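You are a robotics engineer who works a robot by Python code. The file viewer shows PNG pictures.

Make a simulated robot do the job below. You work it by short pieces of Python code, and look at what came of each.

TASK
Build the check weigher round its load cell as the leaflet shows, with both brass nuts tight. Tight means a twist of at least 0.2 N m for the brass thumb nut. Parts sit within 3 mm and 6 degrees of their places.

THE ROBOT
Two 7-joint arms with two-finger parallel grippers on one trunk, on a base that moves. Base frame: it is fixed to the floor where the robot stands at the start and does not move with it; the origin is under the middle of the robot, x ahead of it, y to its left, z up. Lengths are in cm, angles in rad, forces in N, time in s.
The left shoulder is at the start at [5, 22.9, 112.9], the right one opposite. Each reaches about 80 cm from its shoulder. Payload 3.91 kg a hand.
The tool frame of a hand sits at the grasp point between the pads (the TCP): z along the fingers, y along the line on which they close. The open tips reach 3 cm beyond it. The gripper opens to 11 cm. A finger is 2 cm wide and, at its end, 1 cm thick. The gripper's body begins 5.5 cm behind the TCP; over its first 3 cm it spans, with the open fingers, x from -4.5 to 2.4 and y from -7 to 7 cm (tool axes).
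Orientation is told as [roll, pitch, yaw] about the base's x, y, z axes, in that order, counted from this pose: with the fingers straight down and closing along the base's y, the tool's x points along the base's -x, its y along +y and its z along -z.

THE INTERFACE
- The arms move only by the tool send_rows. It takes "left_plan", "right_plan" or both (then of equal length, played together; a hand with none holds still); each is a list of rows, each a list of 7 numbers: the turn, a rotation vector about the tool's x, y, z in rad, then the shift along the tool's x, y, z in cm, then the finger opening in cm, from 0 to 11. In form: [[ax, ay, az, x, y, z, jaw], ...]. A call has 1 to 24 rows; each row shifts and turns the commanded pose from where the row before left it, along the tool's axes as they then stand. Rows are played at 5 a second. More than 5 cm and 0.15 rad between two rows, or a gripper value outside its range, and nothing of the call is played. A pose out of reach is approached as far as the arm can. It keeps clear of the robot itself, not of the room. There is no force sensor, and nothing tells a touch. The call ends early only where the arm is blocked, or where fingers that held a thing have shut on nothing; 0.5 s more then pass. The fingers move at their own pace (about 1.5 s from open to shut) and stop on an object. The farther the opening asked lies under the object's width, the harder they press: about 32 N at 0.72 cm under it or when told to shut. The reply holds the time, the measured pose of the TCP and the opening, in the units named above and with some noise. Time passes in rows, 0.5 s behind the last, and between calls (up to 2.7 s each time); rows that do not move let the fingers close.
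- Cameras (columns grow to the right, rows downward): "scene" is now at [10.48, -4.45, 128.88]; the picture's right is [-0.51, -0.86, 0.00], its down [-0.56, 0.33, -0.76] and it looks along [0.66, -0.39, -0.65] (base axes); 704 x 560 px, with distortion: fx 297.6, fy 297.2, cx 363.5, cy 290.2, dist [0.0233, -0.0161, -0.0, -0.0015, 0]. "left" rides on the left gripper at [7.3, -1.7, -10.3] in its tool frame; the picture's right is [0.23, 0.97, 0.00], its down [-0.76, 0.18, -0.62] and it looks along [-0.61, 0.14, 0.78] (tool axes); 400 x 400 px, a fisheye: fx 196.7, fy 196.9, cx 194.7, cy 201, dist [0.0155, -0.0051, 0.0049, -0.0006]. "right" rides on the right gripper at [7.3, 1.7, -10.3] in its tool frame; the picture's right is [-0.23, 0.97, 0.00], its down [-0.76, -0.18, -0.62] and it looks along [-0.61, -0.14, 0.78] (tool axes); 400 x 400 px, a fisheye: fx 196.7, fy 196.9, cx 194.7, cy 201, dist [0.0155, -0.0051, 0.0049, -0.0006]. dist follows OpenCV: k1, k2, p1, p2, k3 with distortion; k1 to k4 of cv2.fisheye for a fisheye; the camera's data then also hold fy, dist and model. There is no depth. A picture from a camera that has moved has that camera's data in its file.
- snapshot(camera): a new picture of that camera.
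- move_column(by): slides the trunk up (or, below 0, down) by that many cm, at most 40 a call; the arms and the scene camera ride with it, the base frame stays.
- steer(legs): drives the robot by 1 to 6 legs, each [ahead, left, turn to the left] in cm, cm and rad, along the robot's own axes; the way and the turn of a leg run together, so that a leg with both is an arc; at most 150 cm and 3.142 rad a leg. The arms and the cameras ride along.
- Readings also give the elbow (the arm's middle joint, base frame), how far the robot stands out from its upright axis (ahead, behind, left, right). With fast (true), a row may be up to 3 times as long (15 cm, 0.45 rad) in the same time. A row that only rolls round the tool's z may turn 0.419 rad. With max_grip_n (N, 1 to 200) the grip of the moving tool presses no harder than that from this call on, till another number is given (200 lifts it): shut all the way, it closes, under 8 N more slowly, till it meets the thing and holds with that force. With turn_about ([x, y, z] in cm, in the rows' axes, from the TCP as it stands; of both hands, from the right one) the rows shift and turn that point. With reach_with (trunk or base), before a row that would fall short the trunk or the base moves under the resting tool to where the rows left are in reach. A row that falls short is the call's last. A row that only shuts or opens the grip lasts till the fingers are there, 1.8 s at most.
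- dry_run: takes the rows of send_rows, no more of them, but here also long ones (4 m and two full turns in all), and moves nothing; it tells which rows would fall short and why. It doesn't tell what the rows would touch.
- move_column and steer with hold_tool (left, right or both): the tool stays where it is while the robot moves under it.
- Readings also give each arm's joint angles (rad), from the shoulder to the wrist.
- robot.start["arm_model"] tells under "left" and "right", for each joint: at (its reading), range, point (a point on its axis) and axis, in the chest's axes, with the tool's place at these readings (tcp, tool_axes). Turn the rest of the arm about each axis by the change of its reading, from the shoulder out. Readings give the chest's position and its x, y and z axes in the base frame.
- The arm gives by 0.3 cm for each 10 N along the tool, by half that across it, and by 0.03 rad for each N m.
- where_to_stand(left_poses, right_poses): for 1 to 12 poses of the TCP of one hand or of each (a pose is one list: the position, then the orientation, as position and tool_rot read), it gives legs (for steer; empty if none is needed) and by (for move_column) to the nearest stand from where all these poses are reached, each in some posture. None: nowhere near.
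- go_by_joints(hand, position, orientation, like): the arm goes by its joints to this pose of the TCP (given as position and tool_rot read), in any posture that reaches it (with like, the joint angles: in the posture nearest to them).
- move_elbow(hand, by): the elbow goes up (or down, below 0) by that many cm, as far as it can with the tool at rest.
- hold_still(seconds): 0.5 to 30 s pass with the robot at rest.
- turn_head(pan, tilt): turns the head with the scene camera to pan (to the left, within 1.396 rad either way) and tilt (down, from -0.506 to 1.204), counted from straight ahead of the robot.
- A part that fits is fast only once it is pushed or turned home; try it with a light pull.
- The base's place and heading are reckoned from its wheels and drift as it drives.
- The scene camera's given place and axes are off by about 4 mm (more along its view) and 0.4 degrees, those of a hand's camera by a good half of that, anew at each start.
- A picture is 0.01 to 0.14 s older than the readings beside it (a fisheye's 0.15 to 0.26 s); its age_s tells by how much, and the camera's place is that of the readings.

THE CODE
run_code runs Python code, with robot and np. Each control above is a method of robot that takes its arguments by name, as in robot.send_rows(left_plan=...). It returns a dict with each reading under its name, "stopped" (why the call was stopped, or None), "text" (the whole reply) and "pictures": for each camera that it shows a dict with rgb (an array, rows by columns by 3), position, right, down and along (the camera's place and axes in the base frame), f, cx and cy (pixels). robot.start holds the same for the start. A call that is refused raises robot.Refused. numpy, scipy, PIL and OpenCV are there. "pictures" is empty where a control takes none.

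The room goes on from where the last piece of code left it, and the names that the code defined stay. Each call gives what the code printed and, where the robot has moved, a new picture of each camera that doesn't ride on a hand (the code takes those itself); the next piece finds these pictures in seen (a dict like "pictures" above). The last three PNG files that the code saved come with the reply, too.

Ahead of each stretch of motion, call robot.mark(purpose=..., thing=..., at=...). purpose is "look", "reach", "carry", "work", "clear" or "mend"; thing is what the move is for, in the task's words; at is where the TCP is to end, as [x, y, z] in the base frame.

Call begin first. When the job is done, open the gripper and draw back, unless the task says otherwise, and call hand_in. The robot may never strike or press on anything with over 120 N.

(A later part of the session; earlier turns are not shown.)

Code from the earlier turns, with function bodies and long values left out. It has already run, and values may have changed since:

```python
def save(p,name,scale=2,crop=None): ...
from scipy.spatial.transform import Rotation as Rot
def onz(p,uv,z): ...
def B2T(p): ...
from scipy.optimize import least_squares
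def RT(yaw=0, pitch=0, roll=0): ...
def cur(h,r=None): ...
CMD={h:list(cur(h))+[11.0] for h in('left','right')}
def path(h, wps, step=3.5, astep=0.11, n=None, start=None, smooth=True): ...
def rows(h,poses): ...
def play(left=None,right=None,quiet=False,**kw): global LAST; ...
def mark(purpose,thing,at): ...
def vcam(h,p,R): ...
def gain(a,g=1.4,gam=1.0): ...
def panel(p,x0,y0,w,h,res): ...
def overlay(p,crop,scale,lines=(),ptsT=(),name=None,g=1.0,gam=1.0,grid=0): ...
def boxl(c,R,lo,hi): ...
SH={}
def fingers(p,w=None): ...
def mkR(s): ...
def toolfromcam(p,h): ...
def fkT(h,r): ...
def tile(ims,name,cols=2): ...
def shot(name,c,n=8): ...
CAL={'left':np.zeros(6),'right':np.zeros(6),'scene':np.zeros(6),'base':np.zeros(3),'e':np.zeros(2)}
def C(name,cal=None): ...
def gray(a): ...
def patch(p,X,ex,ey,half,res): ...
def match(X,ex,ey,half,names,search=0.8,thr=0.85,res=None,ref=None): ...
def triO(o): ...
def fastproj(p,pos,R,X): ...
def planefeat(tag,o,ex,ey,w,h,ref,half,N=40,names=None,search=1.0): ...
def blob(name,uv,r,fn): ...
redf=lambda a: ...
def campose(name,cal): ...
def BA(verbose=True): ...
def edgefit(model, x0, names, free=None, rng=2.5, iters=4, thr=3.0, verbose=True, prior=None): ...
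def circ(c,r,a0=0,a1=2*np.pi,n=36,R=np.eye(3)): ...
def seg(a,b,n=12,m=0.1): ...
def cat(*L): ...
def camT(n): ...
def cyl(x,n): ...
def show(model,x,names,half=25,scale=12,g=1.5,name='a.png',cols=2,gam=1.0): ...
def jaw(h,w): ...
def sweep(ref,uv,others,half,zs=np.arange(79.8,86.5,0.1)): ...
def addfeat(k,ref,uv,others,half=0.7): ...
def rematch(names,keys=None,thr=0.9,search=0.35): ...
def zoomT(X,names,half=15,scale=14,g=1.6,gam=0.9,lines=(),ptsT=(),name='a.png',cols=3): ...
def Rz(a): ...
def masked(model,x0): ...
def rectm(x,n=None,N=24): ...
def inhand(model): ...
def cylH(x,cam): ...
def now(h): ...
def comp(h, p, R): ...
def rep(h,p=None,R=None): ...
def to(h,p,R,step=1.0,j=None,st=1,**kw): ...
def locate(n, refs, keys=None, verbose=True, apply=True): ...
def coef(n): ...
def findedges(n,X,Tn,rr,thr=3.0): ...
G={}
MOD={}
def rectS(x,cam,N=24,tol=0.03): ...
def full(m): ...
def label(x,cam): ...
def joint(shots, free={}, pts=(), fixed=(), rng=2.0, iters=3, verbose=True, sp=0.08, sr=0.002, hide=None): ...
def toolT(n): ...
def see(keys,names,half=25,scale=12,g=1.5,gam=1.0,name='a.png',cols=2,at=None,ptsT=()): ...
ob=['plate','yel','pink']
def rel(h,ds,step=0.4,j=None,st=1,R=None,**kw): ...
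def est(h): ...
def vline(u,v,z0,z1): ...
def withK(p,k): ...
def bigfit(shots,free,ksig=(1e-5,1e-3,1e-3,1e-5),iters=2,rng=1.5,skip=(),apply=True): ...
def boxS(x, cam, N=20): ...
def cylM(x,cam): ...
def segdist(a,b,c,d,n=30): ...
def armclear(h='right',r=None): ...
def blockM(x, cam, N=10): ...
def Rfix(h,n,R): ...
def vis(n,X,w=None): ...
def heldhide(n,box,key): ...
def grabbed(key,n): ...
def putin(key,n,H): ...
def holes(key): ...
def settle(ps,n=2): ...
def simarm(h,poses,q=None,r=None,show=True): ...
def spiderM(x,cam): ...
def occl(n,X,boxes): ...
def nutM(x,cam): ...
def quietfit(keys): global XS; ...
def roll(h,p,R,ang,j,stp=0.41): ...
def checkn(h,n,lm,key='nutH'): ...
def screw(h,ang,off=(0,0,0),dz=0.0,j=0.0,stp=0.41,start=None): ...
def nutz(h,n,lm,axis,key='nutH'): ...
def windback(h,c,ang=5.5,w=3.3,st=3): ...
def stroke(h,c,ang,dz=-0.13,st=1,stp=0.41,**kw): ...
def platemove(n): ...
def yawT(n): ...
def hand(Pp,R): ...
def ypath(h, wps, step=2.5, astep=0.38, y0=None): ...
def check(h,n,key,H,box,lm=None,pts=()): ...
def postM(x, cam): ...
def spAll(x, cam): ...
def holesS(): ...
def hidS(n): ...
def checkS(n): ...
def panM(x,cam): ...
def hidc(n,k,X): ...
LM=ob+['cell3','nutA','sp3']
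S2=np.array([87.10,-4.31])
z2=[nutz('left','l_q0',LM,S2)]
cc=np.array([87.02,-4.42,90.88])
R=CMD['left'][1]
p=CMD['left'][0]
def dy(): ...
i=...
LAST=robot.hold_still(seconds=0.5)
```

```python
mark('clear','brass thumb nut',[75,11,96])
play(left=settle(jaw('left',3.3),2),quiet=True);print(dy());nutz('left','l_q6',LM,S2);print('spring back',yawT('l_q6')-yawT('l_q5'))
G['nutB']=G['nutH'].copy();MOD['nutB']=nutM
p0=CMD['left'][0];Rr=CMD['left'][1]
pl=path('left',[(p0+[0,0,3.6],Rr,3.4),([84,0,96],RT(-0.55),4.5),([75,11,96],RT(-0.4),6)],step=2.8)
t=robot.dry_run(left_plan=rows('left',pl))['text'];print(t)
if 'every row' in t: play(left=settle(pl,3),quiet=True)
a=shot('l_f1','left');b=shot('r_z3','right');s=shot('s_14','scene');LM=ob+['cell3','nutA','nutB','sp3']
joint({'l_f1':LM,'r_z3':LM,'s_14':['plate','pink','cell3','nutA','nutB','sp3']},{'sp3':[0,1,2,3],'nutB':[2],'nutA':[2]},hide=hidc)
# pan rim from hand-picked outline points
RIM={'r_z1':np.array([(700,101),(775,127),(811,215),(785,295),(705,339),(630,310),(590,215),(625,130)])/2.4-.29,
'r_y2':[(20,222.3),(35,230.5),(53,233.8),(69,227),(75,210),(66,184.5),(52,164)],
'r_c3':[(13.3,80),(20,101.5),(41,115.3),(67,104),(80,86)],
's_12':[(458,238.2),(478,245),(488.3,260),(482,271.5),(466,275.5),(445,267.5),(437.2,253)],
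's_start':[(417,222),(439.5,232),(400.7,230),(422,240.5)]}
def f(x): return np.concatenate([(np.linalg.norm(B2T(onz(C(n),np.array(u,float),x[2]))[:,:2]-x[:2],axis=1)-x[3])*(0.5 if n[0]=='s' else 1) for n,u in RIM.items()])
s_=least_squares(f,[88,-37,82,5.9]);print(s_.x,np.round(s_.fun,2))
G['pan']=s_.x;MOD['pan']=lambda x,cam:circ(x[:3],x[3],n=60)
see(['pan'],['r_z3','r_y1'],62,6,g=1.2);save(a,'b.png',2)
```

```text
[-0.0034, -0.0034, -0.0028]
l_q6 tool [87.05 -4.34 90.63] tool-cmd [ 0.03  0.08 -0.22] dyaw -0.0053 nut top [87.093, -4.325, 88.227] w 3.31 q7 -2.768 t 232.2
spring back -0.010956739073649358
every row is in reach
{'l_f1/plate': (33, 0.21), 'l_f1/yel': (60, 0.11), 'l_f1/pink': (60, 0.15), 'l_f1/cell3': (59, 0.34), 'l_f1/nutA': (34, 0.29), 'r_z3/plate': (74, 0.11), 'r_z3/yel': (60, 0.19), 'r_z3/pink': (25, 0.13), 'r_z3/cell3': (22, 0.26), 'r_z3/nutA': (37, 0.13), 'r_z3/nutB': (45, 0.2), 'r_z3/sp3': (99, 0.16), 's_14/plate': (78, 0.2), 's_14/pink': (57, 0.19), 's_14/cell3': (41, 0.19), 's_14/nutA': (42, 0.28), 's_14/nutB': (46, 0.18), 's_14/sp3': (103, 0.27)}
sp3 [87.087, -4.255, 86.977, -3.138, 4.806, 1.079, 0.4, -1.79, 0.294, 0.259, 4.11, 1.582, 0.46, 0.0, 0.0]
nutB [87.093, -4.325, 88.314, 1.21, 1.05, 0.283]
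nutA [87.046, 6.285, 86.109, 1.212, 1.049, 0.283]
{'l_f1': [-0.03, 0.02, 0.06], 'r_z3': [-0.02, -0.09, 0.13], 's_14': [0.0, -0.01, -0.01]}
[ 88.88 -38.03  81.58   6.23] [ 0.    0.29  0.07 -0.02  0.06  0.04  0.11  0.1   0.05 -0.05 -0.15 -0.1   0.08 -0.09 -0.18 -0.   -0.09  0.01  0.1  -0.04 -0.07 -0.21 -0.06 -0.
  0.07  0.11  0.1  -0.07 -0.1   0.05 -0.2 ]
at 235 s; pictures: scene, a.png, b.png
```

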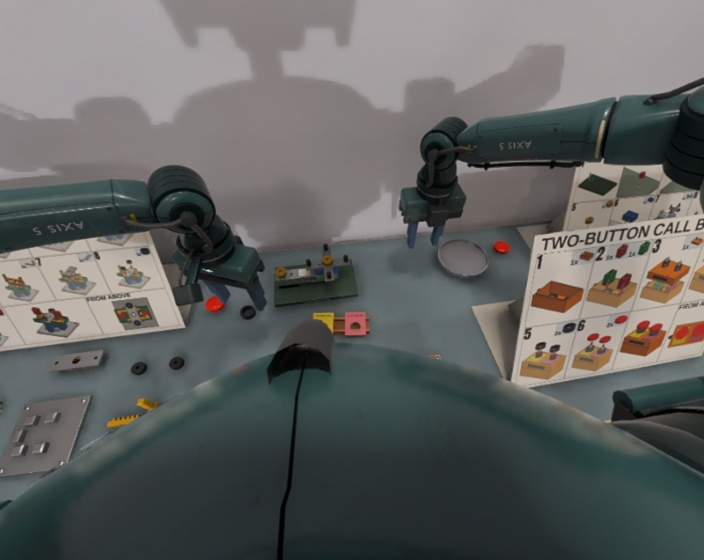

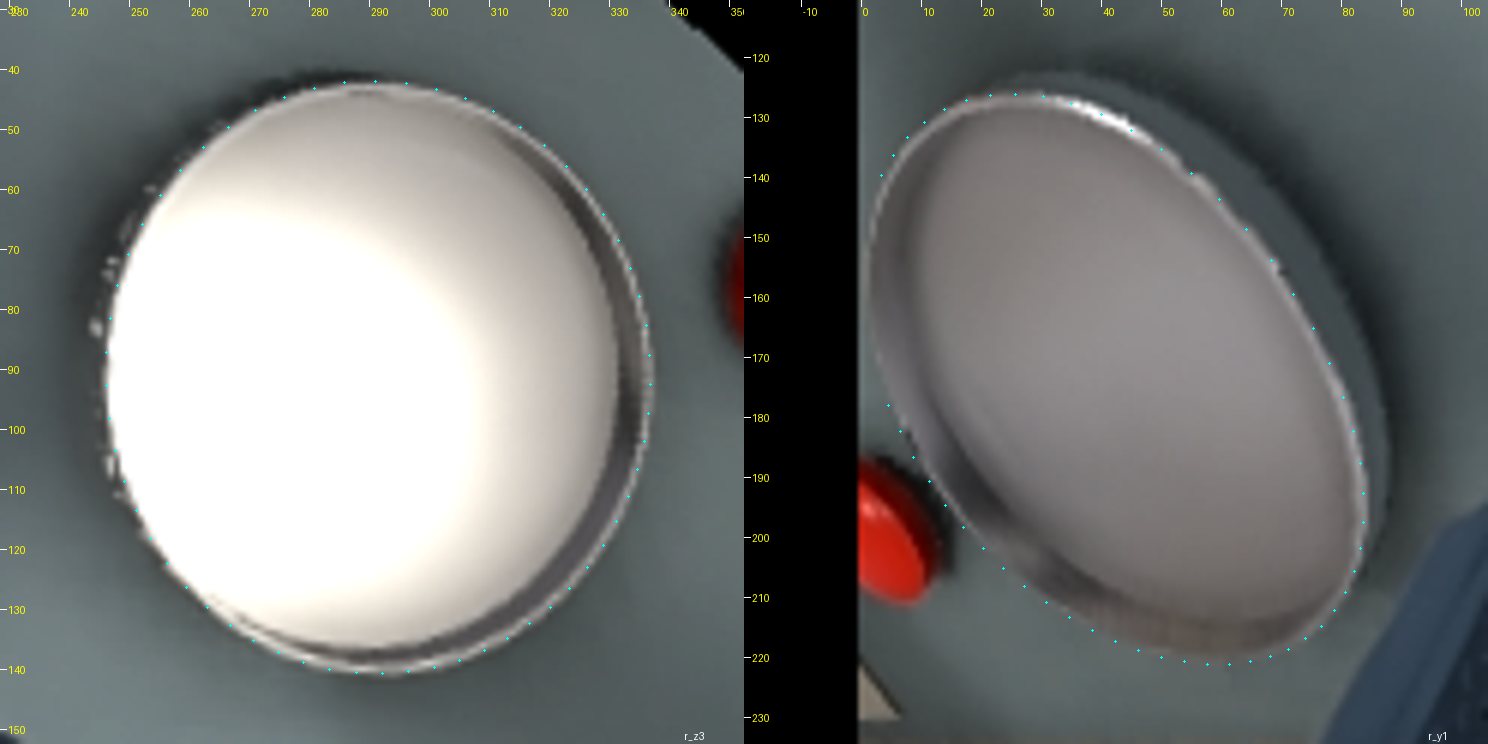

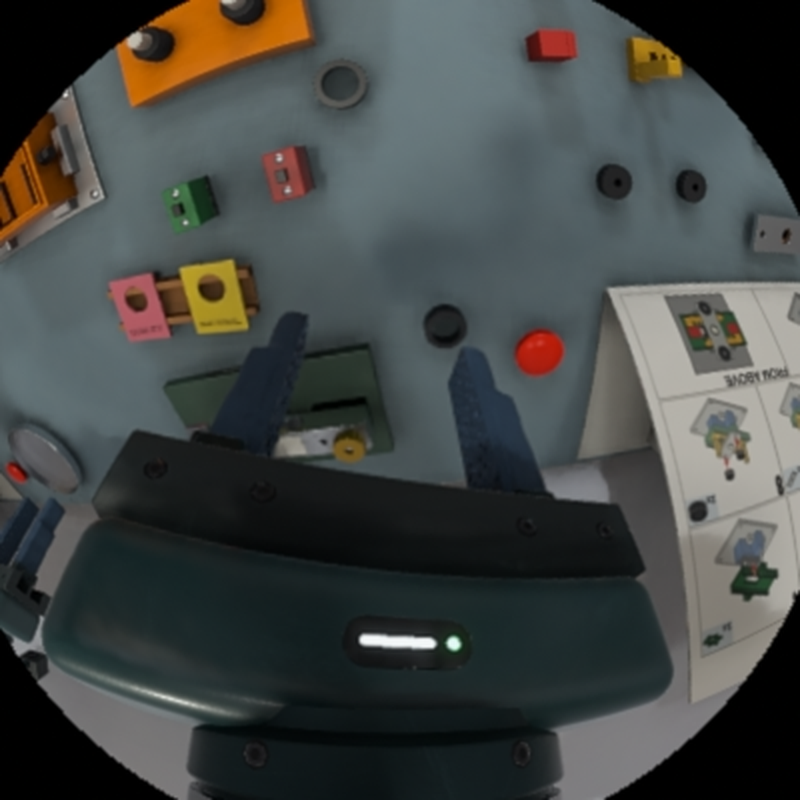

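```python
x=G['pan'];gp_=np.array([x[0],x[1]+x[3]-0.14,83.85]);Rp=RT(-np.pi)
pr=path('right',[([88,-29.5,91],Rp,3.6),(gp_+[0,0,2.6],Rp,3.6)],step=2.2);simarm('right',pr);simarm('right',pr+[(gp_,Rp,3)])
t=robot.dry_run(right_plan=rows('right',pr+[(gp_,Rp,3)]))['text'];print(t)
if 'every row' in t:
    mark('reach','pan',gp_)
    play(right=settle(pr,3));m=est('right');print(armclear());a=shot('r_z4','right')
    see(['pan'],['r_z4'],110,5,g=1.2)
```

```text
q [ 1.47  0.6  -2.02  1.14 -1.42  1.08  0.51] maxerr 0.0 min clear [14.4  8.4]
q [ 1.42  0.57 -2.02  1.07 -1.42  1.04  0.49] maxerr 0.0 min clear [12.9  6.8]
every row is in reach
right at [ 89.06 -31.94  86.57] err [ 0.18 -0.    0.12] rerr [0.002, 0.001, 0.006] w 3.79 elbow [ 64.97 -43.26 119.32] q [1.464, 0.6, -2.004, 1.129, -1.431, 1.086, 0.504] chest [ 33.49  -4.2  122.76]
right cam [ 88.98 -31.95  86.48] tcp [ 89.06 -31.94  86.57] fk [ 89.01 -31.82  86.4 ] cmd [ 88.88 -31.94  86.45] mean-cmd [0.13 0.03 0.03] rerr [0.0026, 0.0002, 0.0059] w 3.79
[np.float64(14.2), np.float64(8.3)]
at 237 s; pictures: scene, a.png
```

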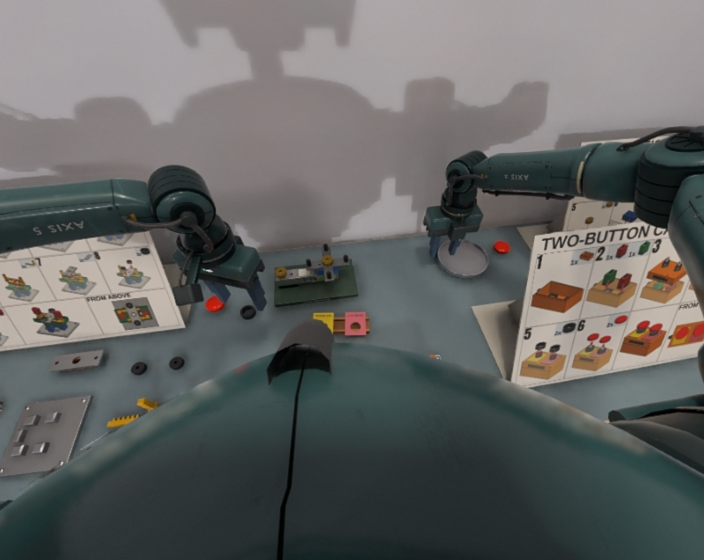

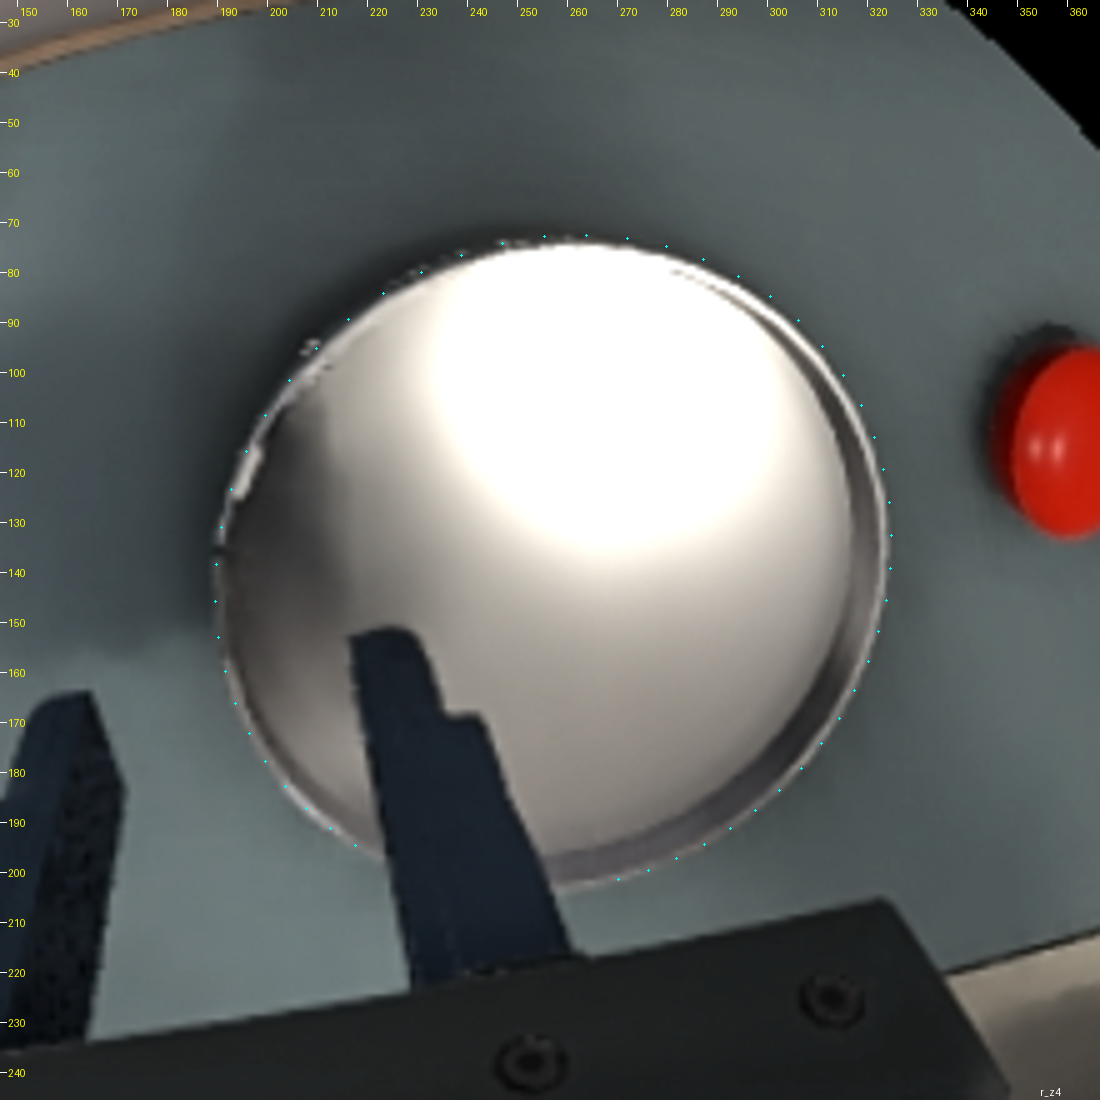

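```python
def panM(x,cam):
    Tm=Rot.from_rotvec([x[6],x[7],0]).as_matrix();d=cam-x[:3];a=np.arctan2(d[1],d[0])+np.pi
    return cat(circ(x[:3],x[3],n=60,R=Tm),circ(x[:3]-Tm@[0,0,x[5]],x[3]-x[4],a-1.1,a+1.1,24,R=Tm))
MOD['pan']=panM;G['pan']=np.array([88.8,-38.0,81.6,6.15,0.22,1.0,0,0])
nm=['r_z4','r_z3','r_y1','r_y2','r_c3','s_14']
joint({n:['pan'] for n in nm},{'pan':[0,1,2,3,5]},fixed=nm[1:],rng=1.3,iters=4)
print(toolT('r_z4')[0])
see(['pan'],['r_z4','r_y1'],75,5,g=1.2)
```

```text
{'r_z4/pan': (65, 0.23), 'r_z3/pan': (78, 0.42), 'r_y1/pan': (70, 0.36), 'r_y2/pan': (56, 0.42), 'r_c3/pan': (38, 0.39), 's_14/pan': (76, 0.21)}
pan [88.874, -37.999, 81.458, 6.158, 0.22, 0.882, 0.0, 0.0]
{'r_z4': [0.06, 0.04, 0.07]}
[ 89.05 -31.89  86.54]
at 237 s; pictures: a.png
```

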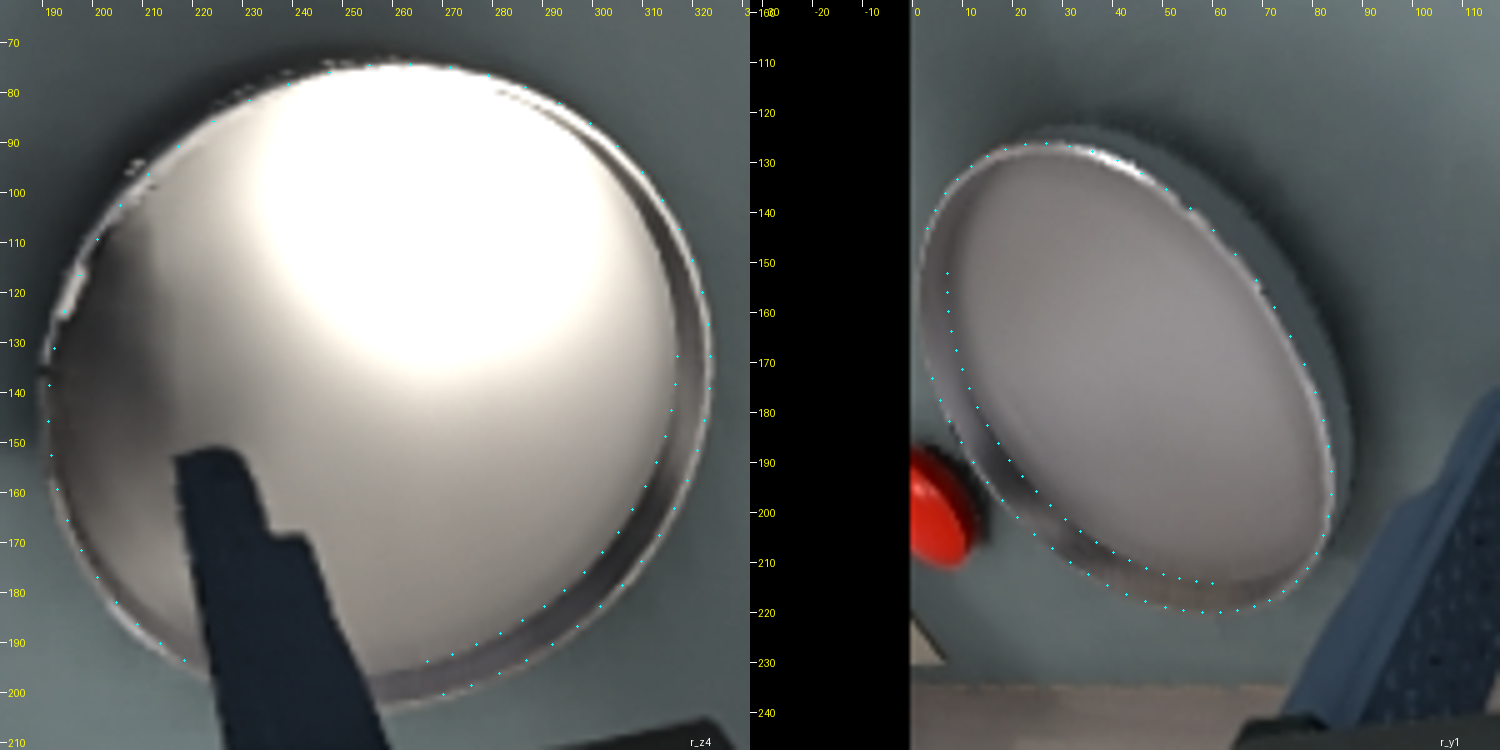

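```python
g=CMD['right'][0]+[-0.14,-0.04,-2.78];Rg=Rz(-0.004)@Rot.from_euler('x',-0.002).as_matrix()@CMD['right'][1]
play(right=path('right',[(g,Rg,2.2)],step=0.95)+[(g,Rg,0.0)]*2,max_grip_n=32,quiet=True);m=est('right');print(armclear(),LAST['stopped'])
a=shot('r_z5','right');G['pan2']=G['pan'].copy();MOD['pan2']=panM
joint({'r_z5':['pan2']},{'pan2':[0,1,2,6,7]},fixed=['r_z5'],rng=2)
Pp,R=toolT('r_z5');HP=(G['pan2'][:3]-Pp)@R;print(Pp,HP)
see(['pan2'],['r_z5'],90,5,g=1.2)
```

```text
right cam [ 88.88 -31.86  83.92] tcp [ 88.86 -31.94  83.92] fk [ 88.76 -31.73  83.72] cmd [ 88.74 -31.98  83.67] mean-cmd [0.09 0.13 0.19] rerr [-0.0021, 0.0002, -0.0009] w 0.16
[np.float64(12.8), np.float64(6.6)] None
{'r_z5/pan2': (54, 0.19)}
pan2 [88.824, -37.882, 81.784, 6.158, 0.22, 0.882, -0.012, -0.019]
{}
[ 88.88 -31.86  83.92] [-0.03  6.01  2.16]
at 238 s; pictures: scene, a.png
```

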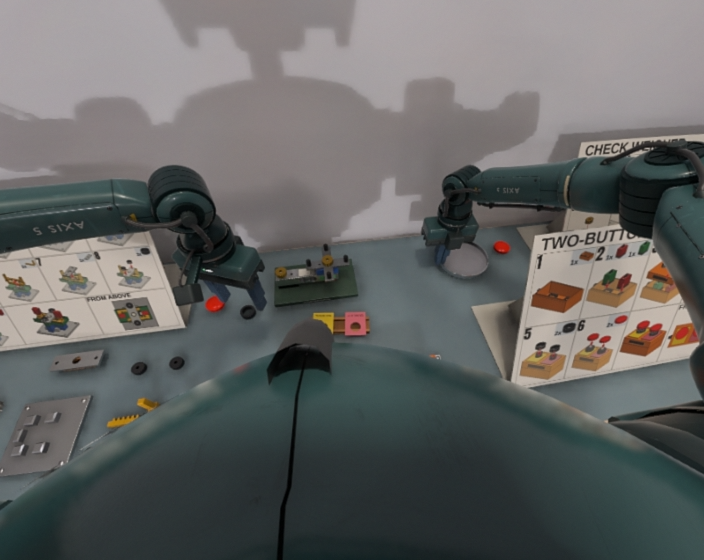

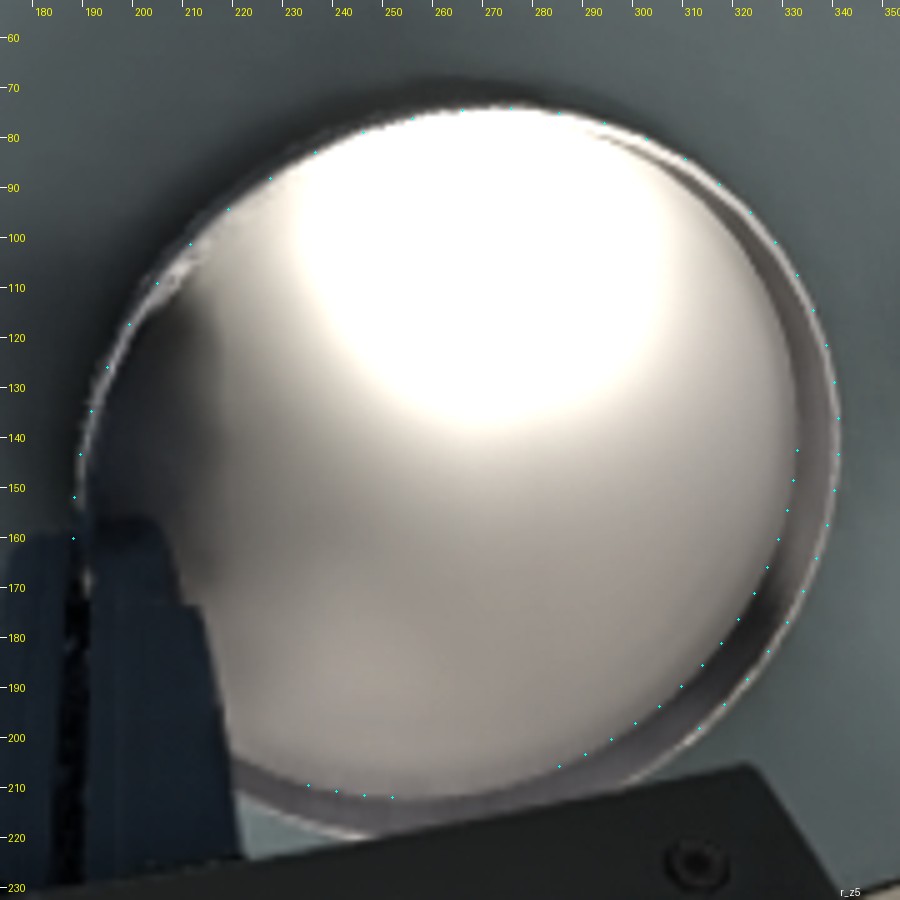

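```python
mark('carry','pan',[87.1,1.7,91.9])
play(right=settle(path('right',[(g+[0,0.2,2.5],Rg),(g+[-0.3,3,7],Rg)],step=1.6),3),quiet=True);est('right');print(LAST['stopped'])
def checkP(n,lm=None):
    shot(n,'right')
    def hp(m,k,X):
        Pp,R=toolT(n);o=(camT(n)-Pp)@R;d=(X-Pp)@R-o;h=np.zeros(len(X),bool)
        for z in(2.1,3.4): h|=np.linalg.norm((o+d*((z-o[2])/d[:,2:]))[:,:2]-HP[:2],axis=1)<6.5
        return h|hidc(m,k,X)
    if lm: joint({n:lm},hide=hp,verbose=False)
    Pp,R=toolT(n);G['pan2'][:3]=Pp+R@HP;joint({n:['pan2']},{'pan2':[0,1,2,6,7]},fixed=[n],rng=2.5,iters=4,verbose=False)
    print(n,'tool',Pp,'tool-cmd',Pp-CMD['right'][0],'pan',np.round(G['pan2'],3).tolist(),'inhand',(G['pan2'][:3]-Pp)@R)
checkP('r_z6')
b=shot('l_f2','left',12);CAL['@l_f2']=CAL['@l_f1']
see(['pan2'],['r_z6'],90,5,g=1.2);see(['pan2'],['l_f2'],30,10,g=1.5,name='b.png',at=G['pan2'][:3])
```

```text
right cam [ 88.52 -28.9   90.62] tcp [ 88.42 -28.89  90.75] fk [ 88.5  -28.82  90.71] cmd [ 88.44 -28.98  90.67] mean-cmd [0.04 0.11 0.02] rerr [-0.0003, -0.0013, 0.0004] w 0.16
None
r_z6 tool [ 88.52 -28.9   90.62] tool-cmd [ 0.08  0.08 -0.05] pan [88.434, -35.023, 88.279, 6.158, 0.22, 0.882, 0.003, 0.005] inhand [-0.07  6.12  2.35]
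at 240 s; pictures: scene, a.png, b.png
```

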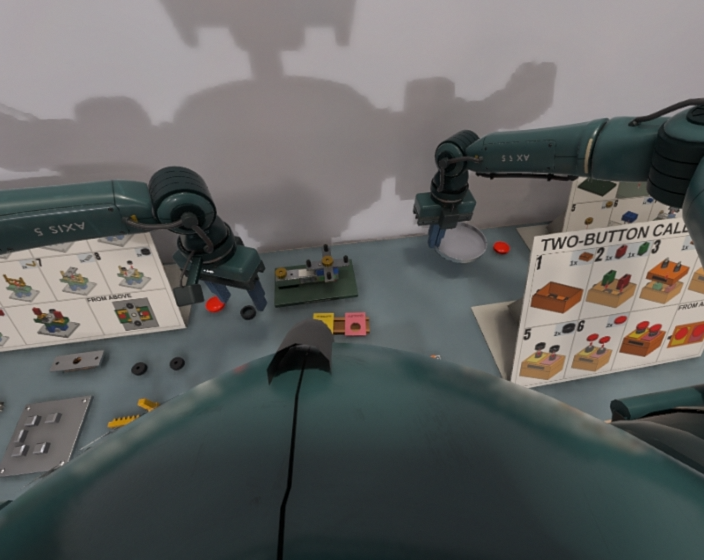

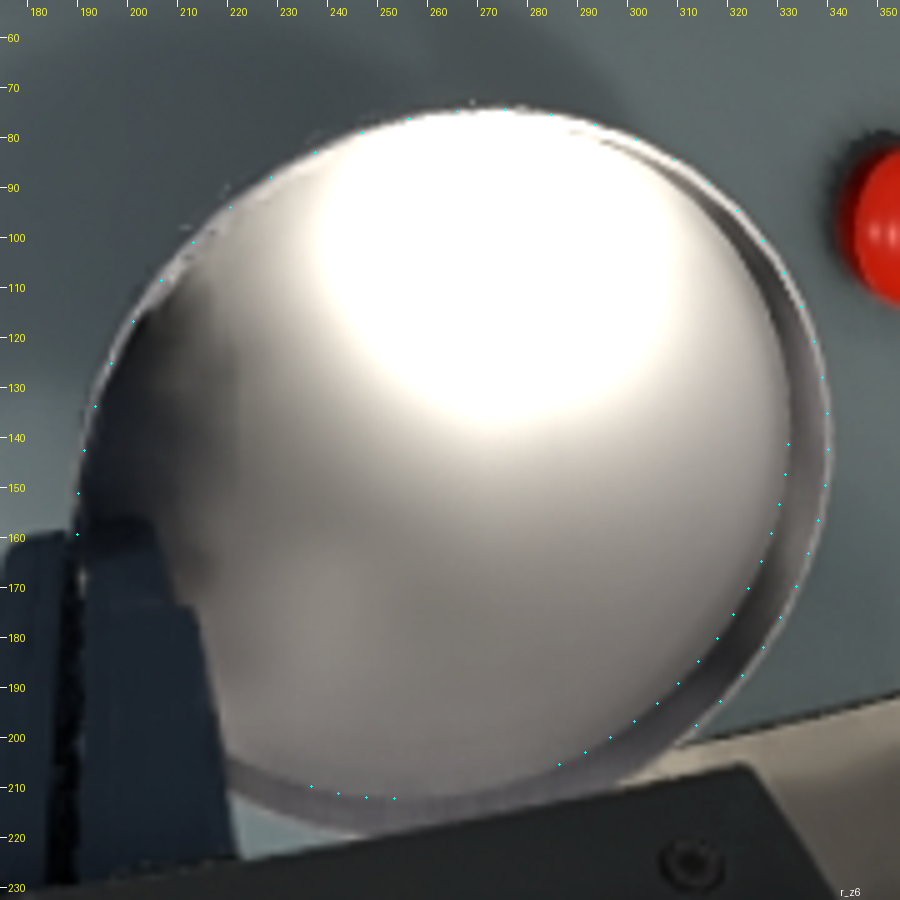

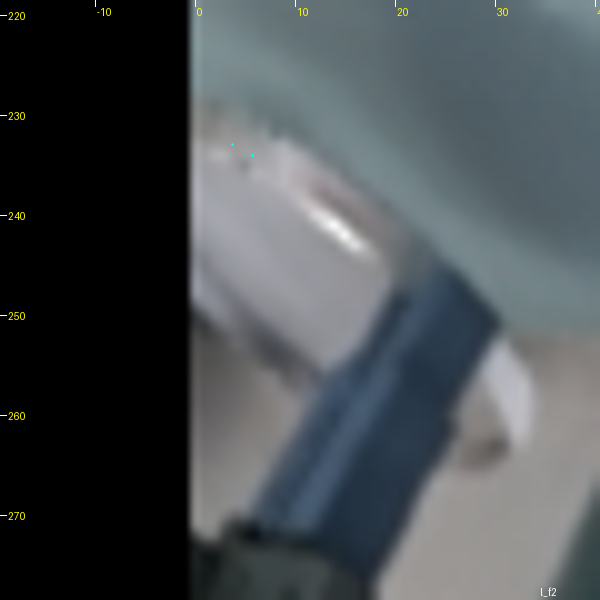

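```python
HP=np.array([-0.06,6.08,2.27])
tp=np.array([87.12,1.72,93.9])
pr=path('right',[([88,-22,94.3],Rg),([87.3,-3,94.8],Rg),(tp,Rg)],step=2.8)
t=robot.dry_run(right_plan=rows('right',pr+[(tp-[0,0,2.4],Rg,0)]))['text'];print(t)
if 'every row' in t:
    play(right=settle(pr,3));est('right');checkP('r_z7',LM)
    s=shot('s_15','scene');joint({'s_15':['plate','pink']},hide=lambda n,k,X:hidc(n,k,X)|((k=='plate')&(X[:,0]>86)),verbose=False)
    see(['pan2']+LM,['r_z7'],140,3.6,g=1.2,at=tp-[0,3,3]);see(['pan2'],['s_15'],50,8,g=1.4,name='b.png')
```

```text
every row is in reach
right at [87.01  1.79 93.79] err [-0.11  0.07 -0.11] rerr [0.0, 0.002, 0.0] w 0.16 elbow [ 68.57 -20.74 120.66] q [1.518, -0.154, -1.92, 0.829, -1.375, 1.286, 0.963] chest [ 33.5   -4.24 123.14]
right cam [86.98  1.78 93.65] tcp [87.01  1.79 93.79] fk [86.87  1.92 93.77] cmd [87.12  1.72 93.9 ] mean-cmd [-0.17  0.11 -0.16] rerr [0.0021, -0.0017, 0.0017] w 0.16
r_z7 tool [86.97  1.86 93.68] tool-cmd [-0.15  0.14 -0.22] pan [86.919, -4.194, 91.401, 6.158, 0.22, 0.882, 0.003, -0.009] inhand [-0.04  6.06  2.29]
at 243 s; pictures: scene, a.png, b.png
```

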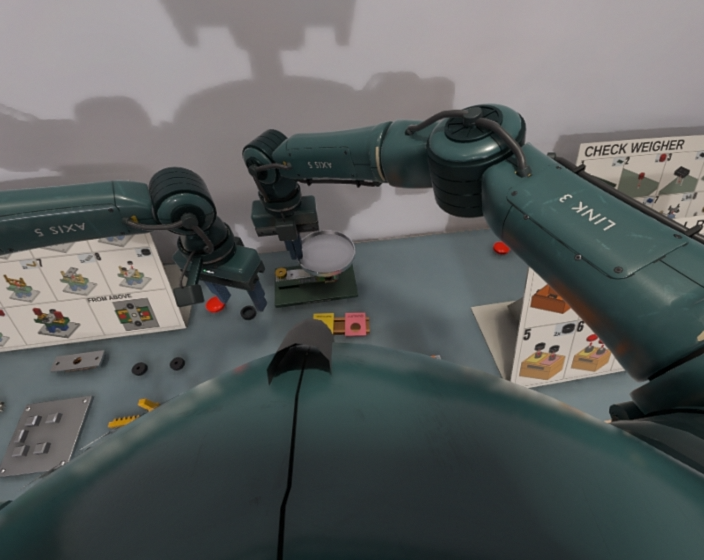

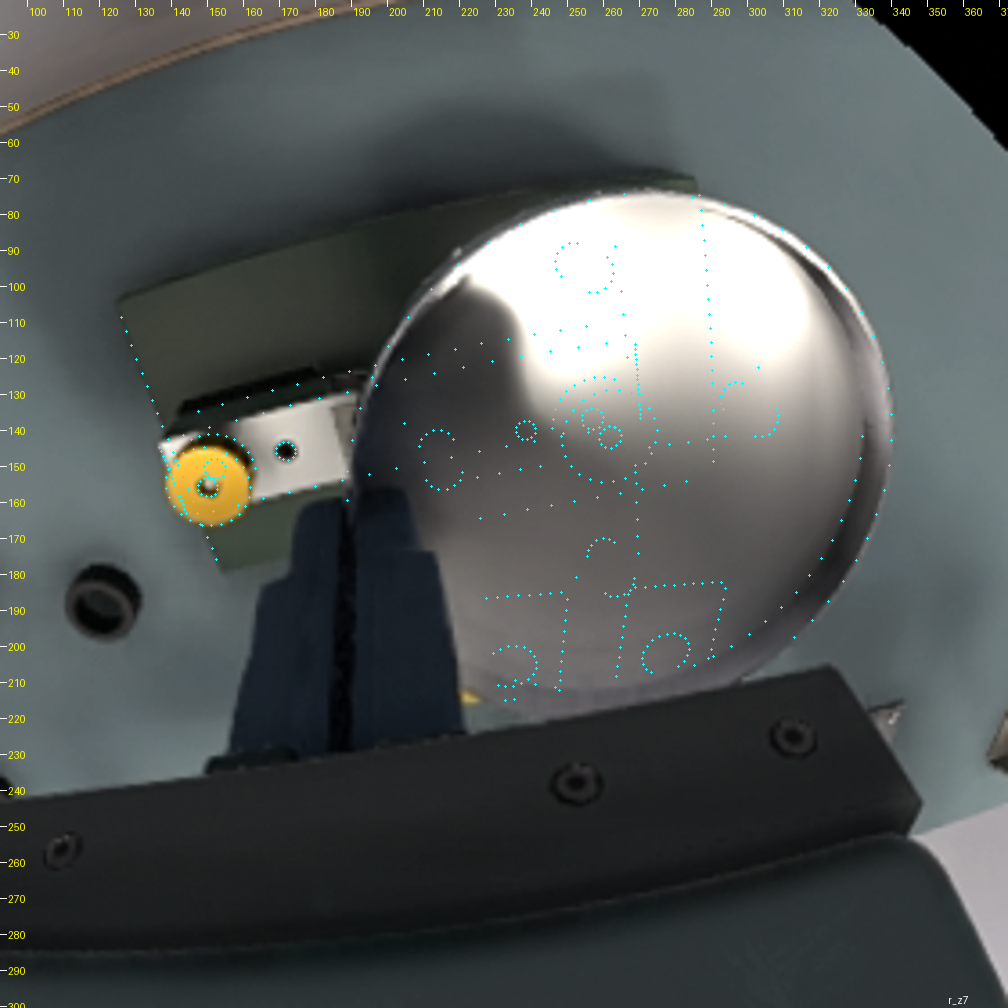

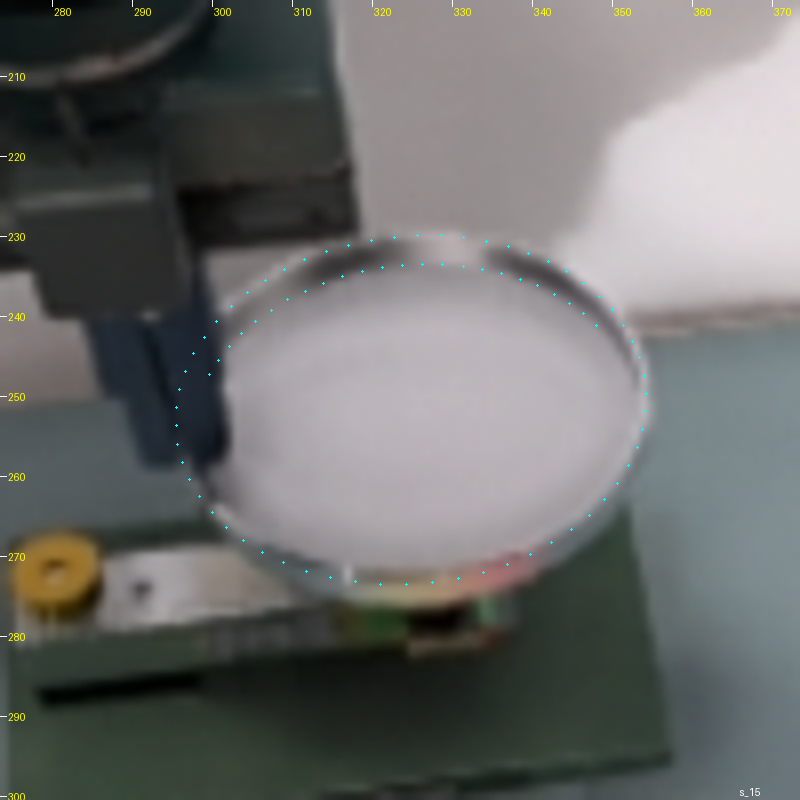

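```python
rel('right',[[0.17,-0.08,-0.7]],step=0.35,st=2);checkP('r_z8',LM)
e=np.array([87.10,-4.27])-G['pan2'][:2];print(e);dz=89.65-G['pan2'][2]
rel('right',[[0.7*e[0],0.7*e[1],-0.25],[0,0,dz+0.25]],step=0.22,st=2);checkP('r_z9',LM)
s=shot('s_16','scene');joint({'s_16':['plate','pink']},hide=lambda n,k,X:hidc(n,k,X)|((k=='plate')&(X[:,0]>86)),verbose=False)
see(['pan2'],['s_16'],50,8,g=1.4,name='b.png')
```

```text
right cam [87.12  1.62 93.1 ] tcp [87.15  1.77 93.13] fk [87.07  1.78 93.12] cmd [87.29  1.64 93.2 ] mean-cmd [-0.18  0.08 -0.08] rerr [0.0008, -0.0008, 0.0016] w 0.16
r_z8 tool [87.17  1.83 93.13] tool-cmd [-0.12  0.19 -0.07] pan [87.104, -4.3, 90.829, 6.158, 0.22, 0.882, 0.012, -0.001] inhand [-0.05  6.13  2.32]
[-0.    0.03]
right cam [87.36  1.71 91.88] tcp [87.17  1.85 91.92] fk [87.16  1.9  92.07] cmd [87.29  1.66 92.02] mean-cmd [-0.06  0.16 -0.06] rerr [-0.0015, -0.001, -0.0002] w 0.16
r_z9 tool [87.3   1.84 92.02] tool-cmd [ 0.01  0.18 -0.  ] pan [87.169, -4.323, 89.719, 6.158, 0.22, 0.882, 0.003, 0.004] inhand [-0.1   6.15  2.33]
at 246 s; pictures: scene, b.png
```

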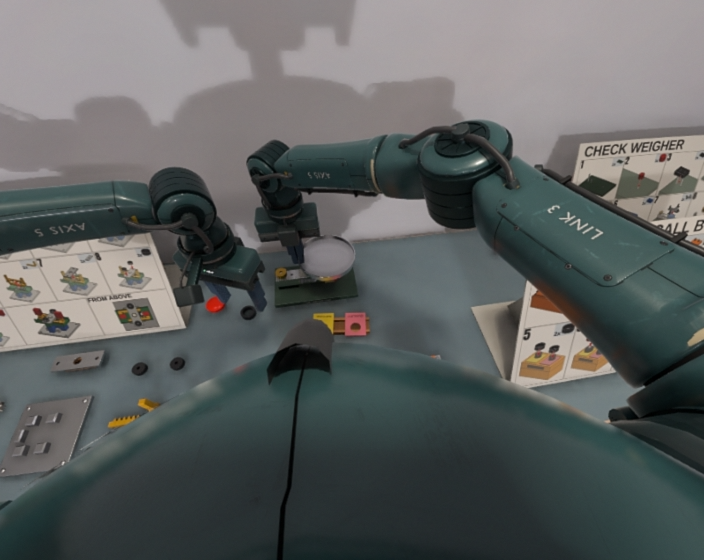

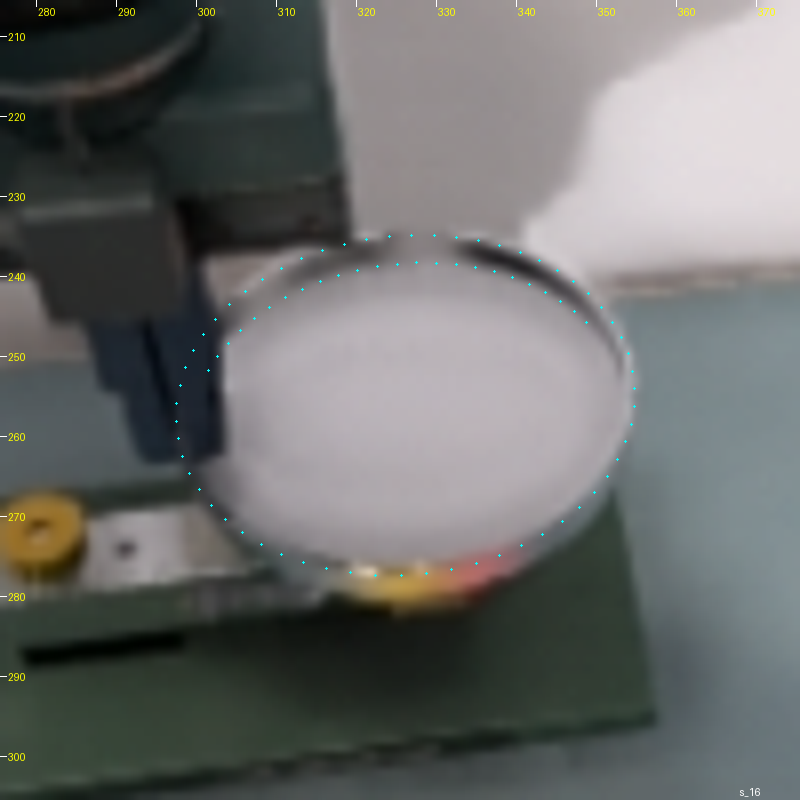

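```python
rel('right',[[-0.03,0.01,-0.22]],step=0.22,st=2);checkP('r_z10',LM)
print(np.abs(SH['r_z10']['rgb'].astype(int)-SH['r_z9']['rgb']).mean())
```

```text
right cam [87.35  1.7  91.87] tcp [87.16  1.84 91.91] fk [87.18  1.87 92.06] cmd [87.26  1.67 91.8 ] mean-cmd [-0.03  0.13  0.15] rerr [-0.0002, -0.0027, 0.0007] w 0.16
r_z10 tool [87.29  1.83 92.01] tool-cmd [0.03 0.16 0.21] pan [87.074, -4.38, 89.214, 6.158, 0.22, 0.882, -0.067, 0.031] inhand [-0.2   6.2   2.82]
1.9615145833333334
at 247 s; pictures: scene
```

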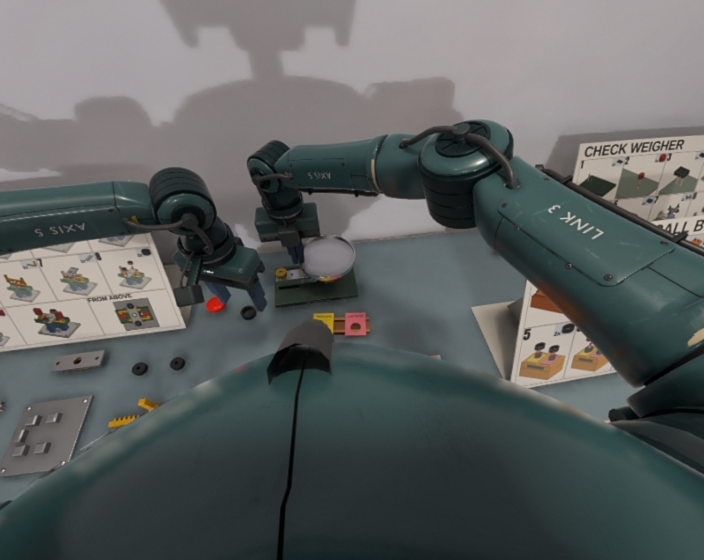

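```python
import inspect
mark('clear','pan',[87.26,1.67,97.5])
p0=np.array(CMD['right'][0]);R0=CMD['right'][1]
pl=[(p0+[0,0,0.15],R0,0.0),(p0+[0,0,0.15],R0,2.6)]
play(right=pl)
print(LAST['right_width'])
if LAST['right_width']>2.0:
    play(right=settle(path('right',[(p0+[0,0,1.5],None,None)],step=0.8)+path('right',[([87.26,1.67,97.5],None,None)],step=2.2,start=(p0+[0,0,1.5],R0,2.6)),2))
    shot('r_up','right');shot('s_up','scene');shot('l_up','left')
    save(SH['r_up'],'r.png',2);save(SH['l_up'],'l.png',2)
    print(armclear())
```

```text
right at [87.31  1.86 92.12] err [0.05 0.19 0.17] rerr [0.0, 0.003, 3.138] w 2.53 elbow [ 68.59 -20.02 119.42] q [1.478, -0.176, -1.93, 0.773, -1.386, 1.267, 0.937] chest [ 33.48  -4.24 123.14]
2.53
right at [87.12  1.66 97.44] err [-0.14 -0.01 -0.06] rerr [-0.006, 0.003, 3.137] w 2.54 elbow [ 69.11 -21.15 122.8 ] q [1.585, -0.131, -1.885, 0.869, -1.354, 1.34, 0.974] chest [ 33.49  -4.25 123.14]
[np.float64(22.0), np.float64(22.0)]
at 249 s; pictures: scene, r.png, l.png
```

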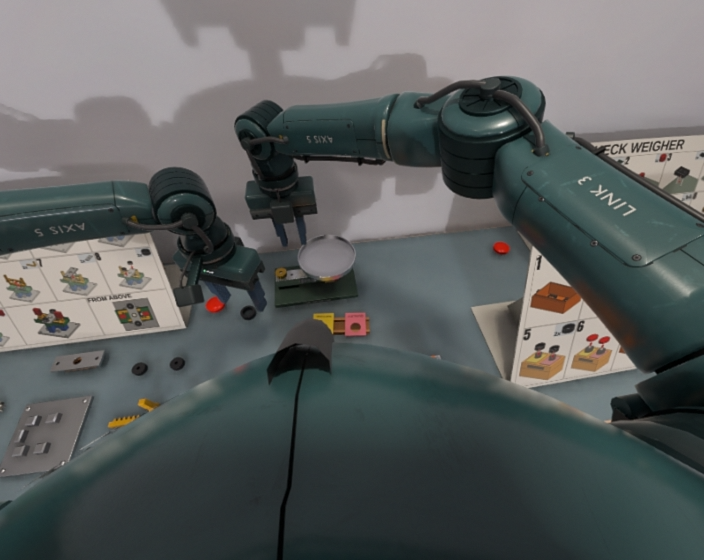

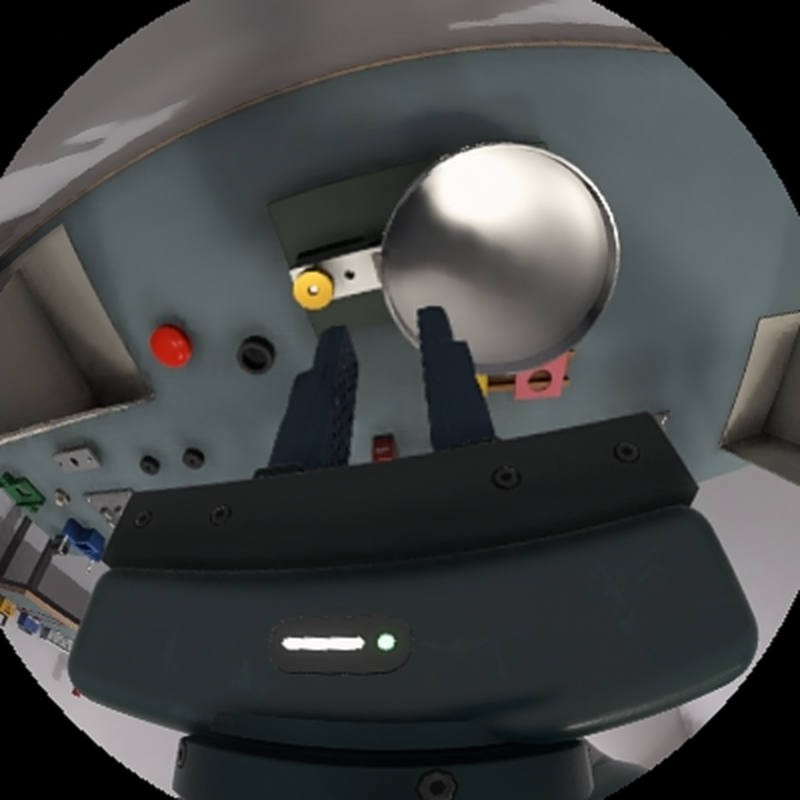

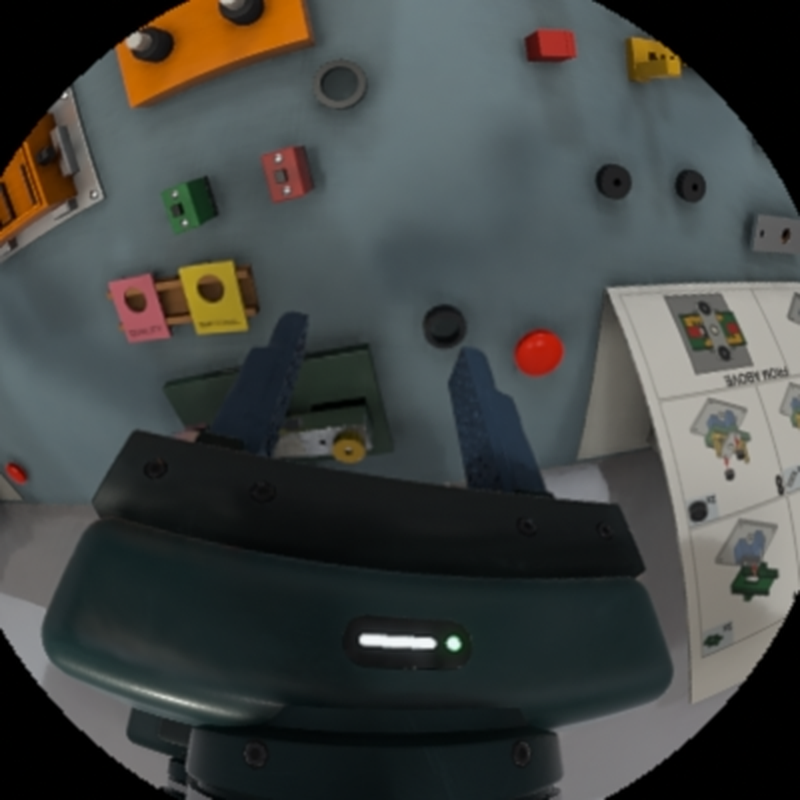

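```python
R0=np.diag([-1.,1,-1])
print(cur('right'),CMD['right'],LM)
```

```text
(array([87.12,  1.66, 97.44]), array([[ 1.  , -0.01,  0.  ],
       [-0.  , -1.  , -0.  ],
       [ 0.  ,  0.  , -1.  ]])) [array([87.26,  1.67, 97.5 ]), array([[ 1., -0., -0.],
       [-0., -1., -0.],
       [-0.,  0., -1.]]), 2.6] ['plate', 'yel', 'pink', 'cell3', 'nutA', 'nutB', 'sp3']
at 249 s; pictures: none, as the robot has not moved
```

```python
G['pan2']=np.array([87.15,-4.3,89.72,6.158,0.22,0.882,0,0])
def hpan(m,k,X):
    h=np.zeros(len(X),bool)
    if k=='pan2': return h
    o=camT(m);d=X-o
    for z in (88.7,89.7): h|=np.linalg.norm((o+d*((z-o[2])/d[:,2:]))[:,:2]-[87.15,-4.3],axis=1)<6.6
    return h|hidc(m,k,X)
LM2=['plate','yel','pink','cell3','nutA']
joint({'r_up':LM2,'s_up':LM2},hide=hpan)
see(LM2+['pan2'],['r_up'],half=100,scale=5,name='b.png',g=1.0)
joint({'r_up':['pan2'],'s_up':['pan2']},{'pan2':[0,1,2,6,7]},fixed=['r_up','s_up'],rng=2.0,iters=4)
see(['pan2'],['r_up'],half=75,scale=7,name='a.png',g=1.0)
see(['pan2'],['s_up'],half=55,scale=9,name='c.png',g=1.5,at=[87.1,-2,86])
print(G['sp3'],G['nutB'],G['nutA'])
```

```text
{'r_up/plate': (14, 0.34), 'r_up/pink': (37, 0.12), 'r_up/cell3': (26, 0.2), 'r_up/nutA': (43, 0.25), 's_up/plate': (69, 0.18), 's_up/yel': (28, 0.2), 's_up/pink': (57, 0.08), 's_up/cell3': (36, 0.25), 's_up/nutA': (43, 0.24)}
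{'r_up': [-0.01, 0.07, -0.06], 's_up': [-0.05, 0.0, 0.05]}
{'r_up/pan2': (64, 0.22), 's_up/pan2': (78, 0.3)}
pan2 [87.21, -4.298, 89.756, 6.158, 0.22, 0.882, -0.001, 0.003]
{}
[87.09 -4.26 86.98 -3.14  4.81  1.08  0.4  -1.79  0.29  0.26  4.11  1.58  0.46  0.    0.  ] [87.09 -4.33 88.31  1.21  1.05  0.28] [87.05  6.29 86.11  1.21  1.05  0.28]
at 249 s; pictures: b.png, a.png, c.png
```

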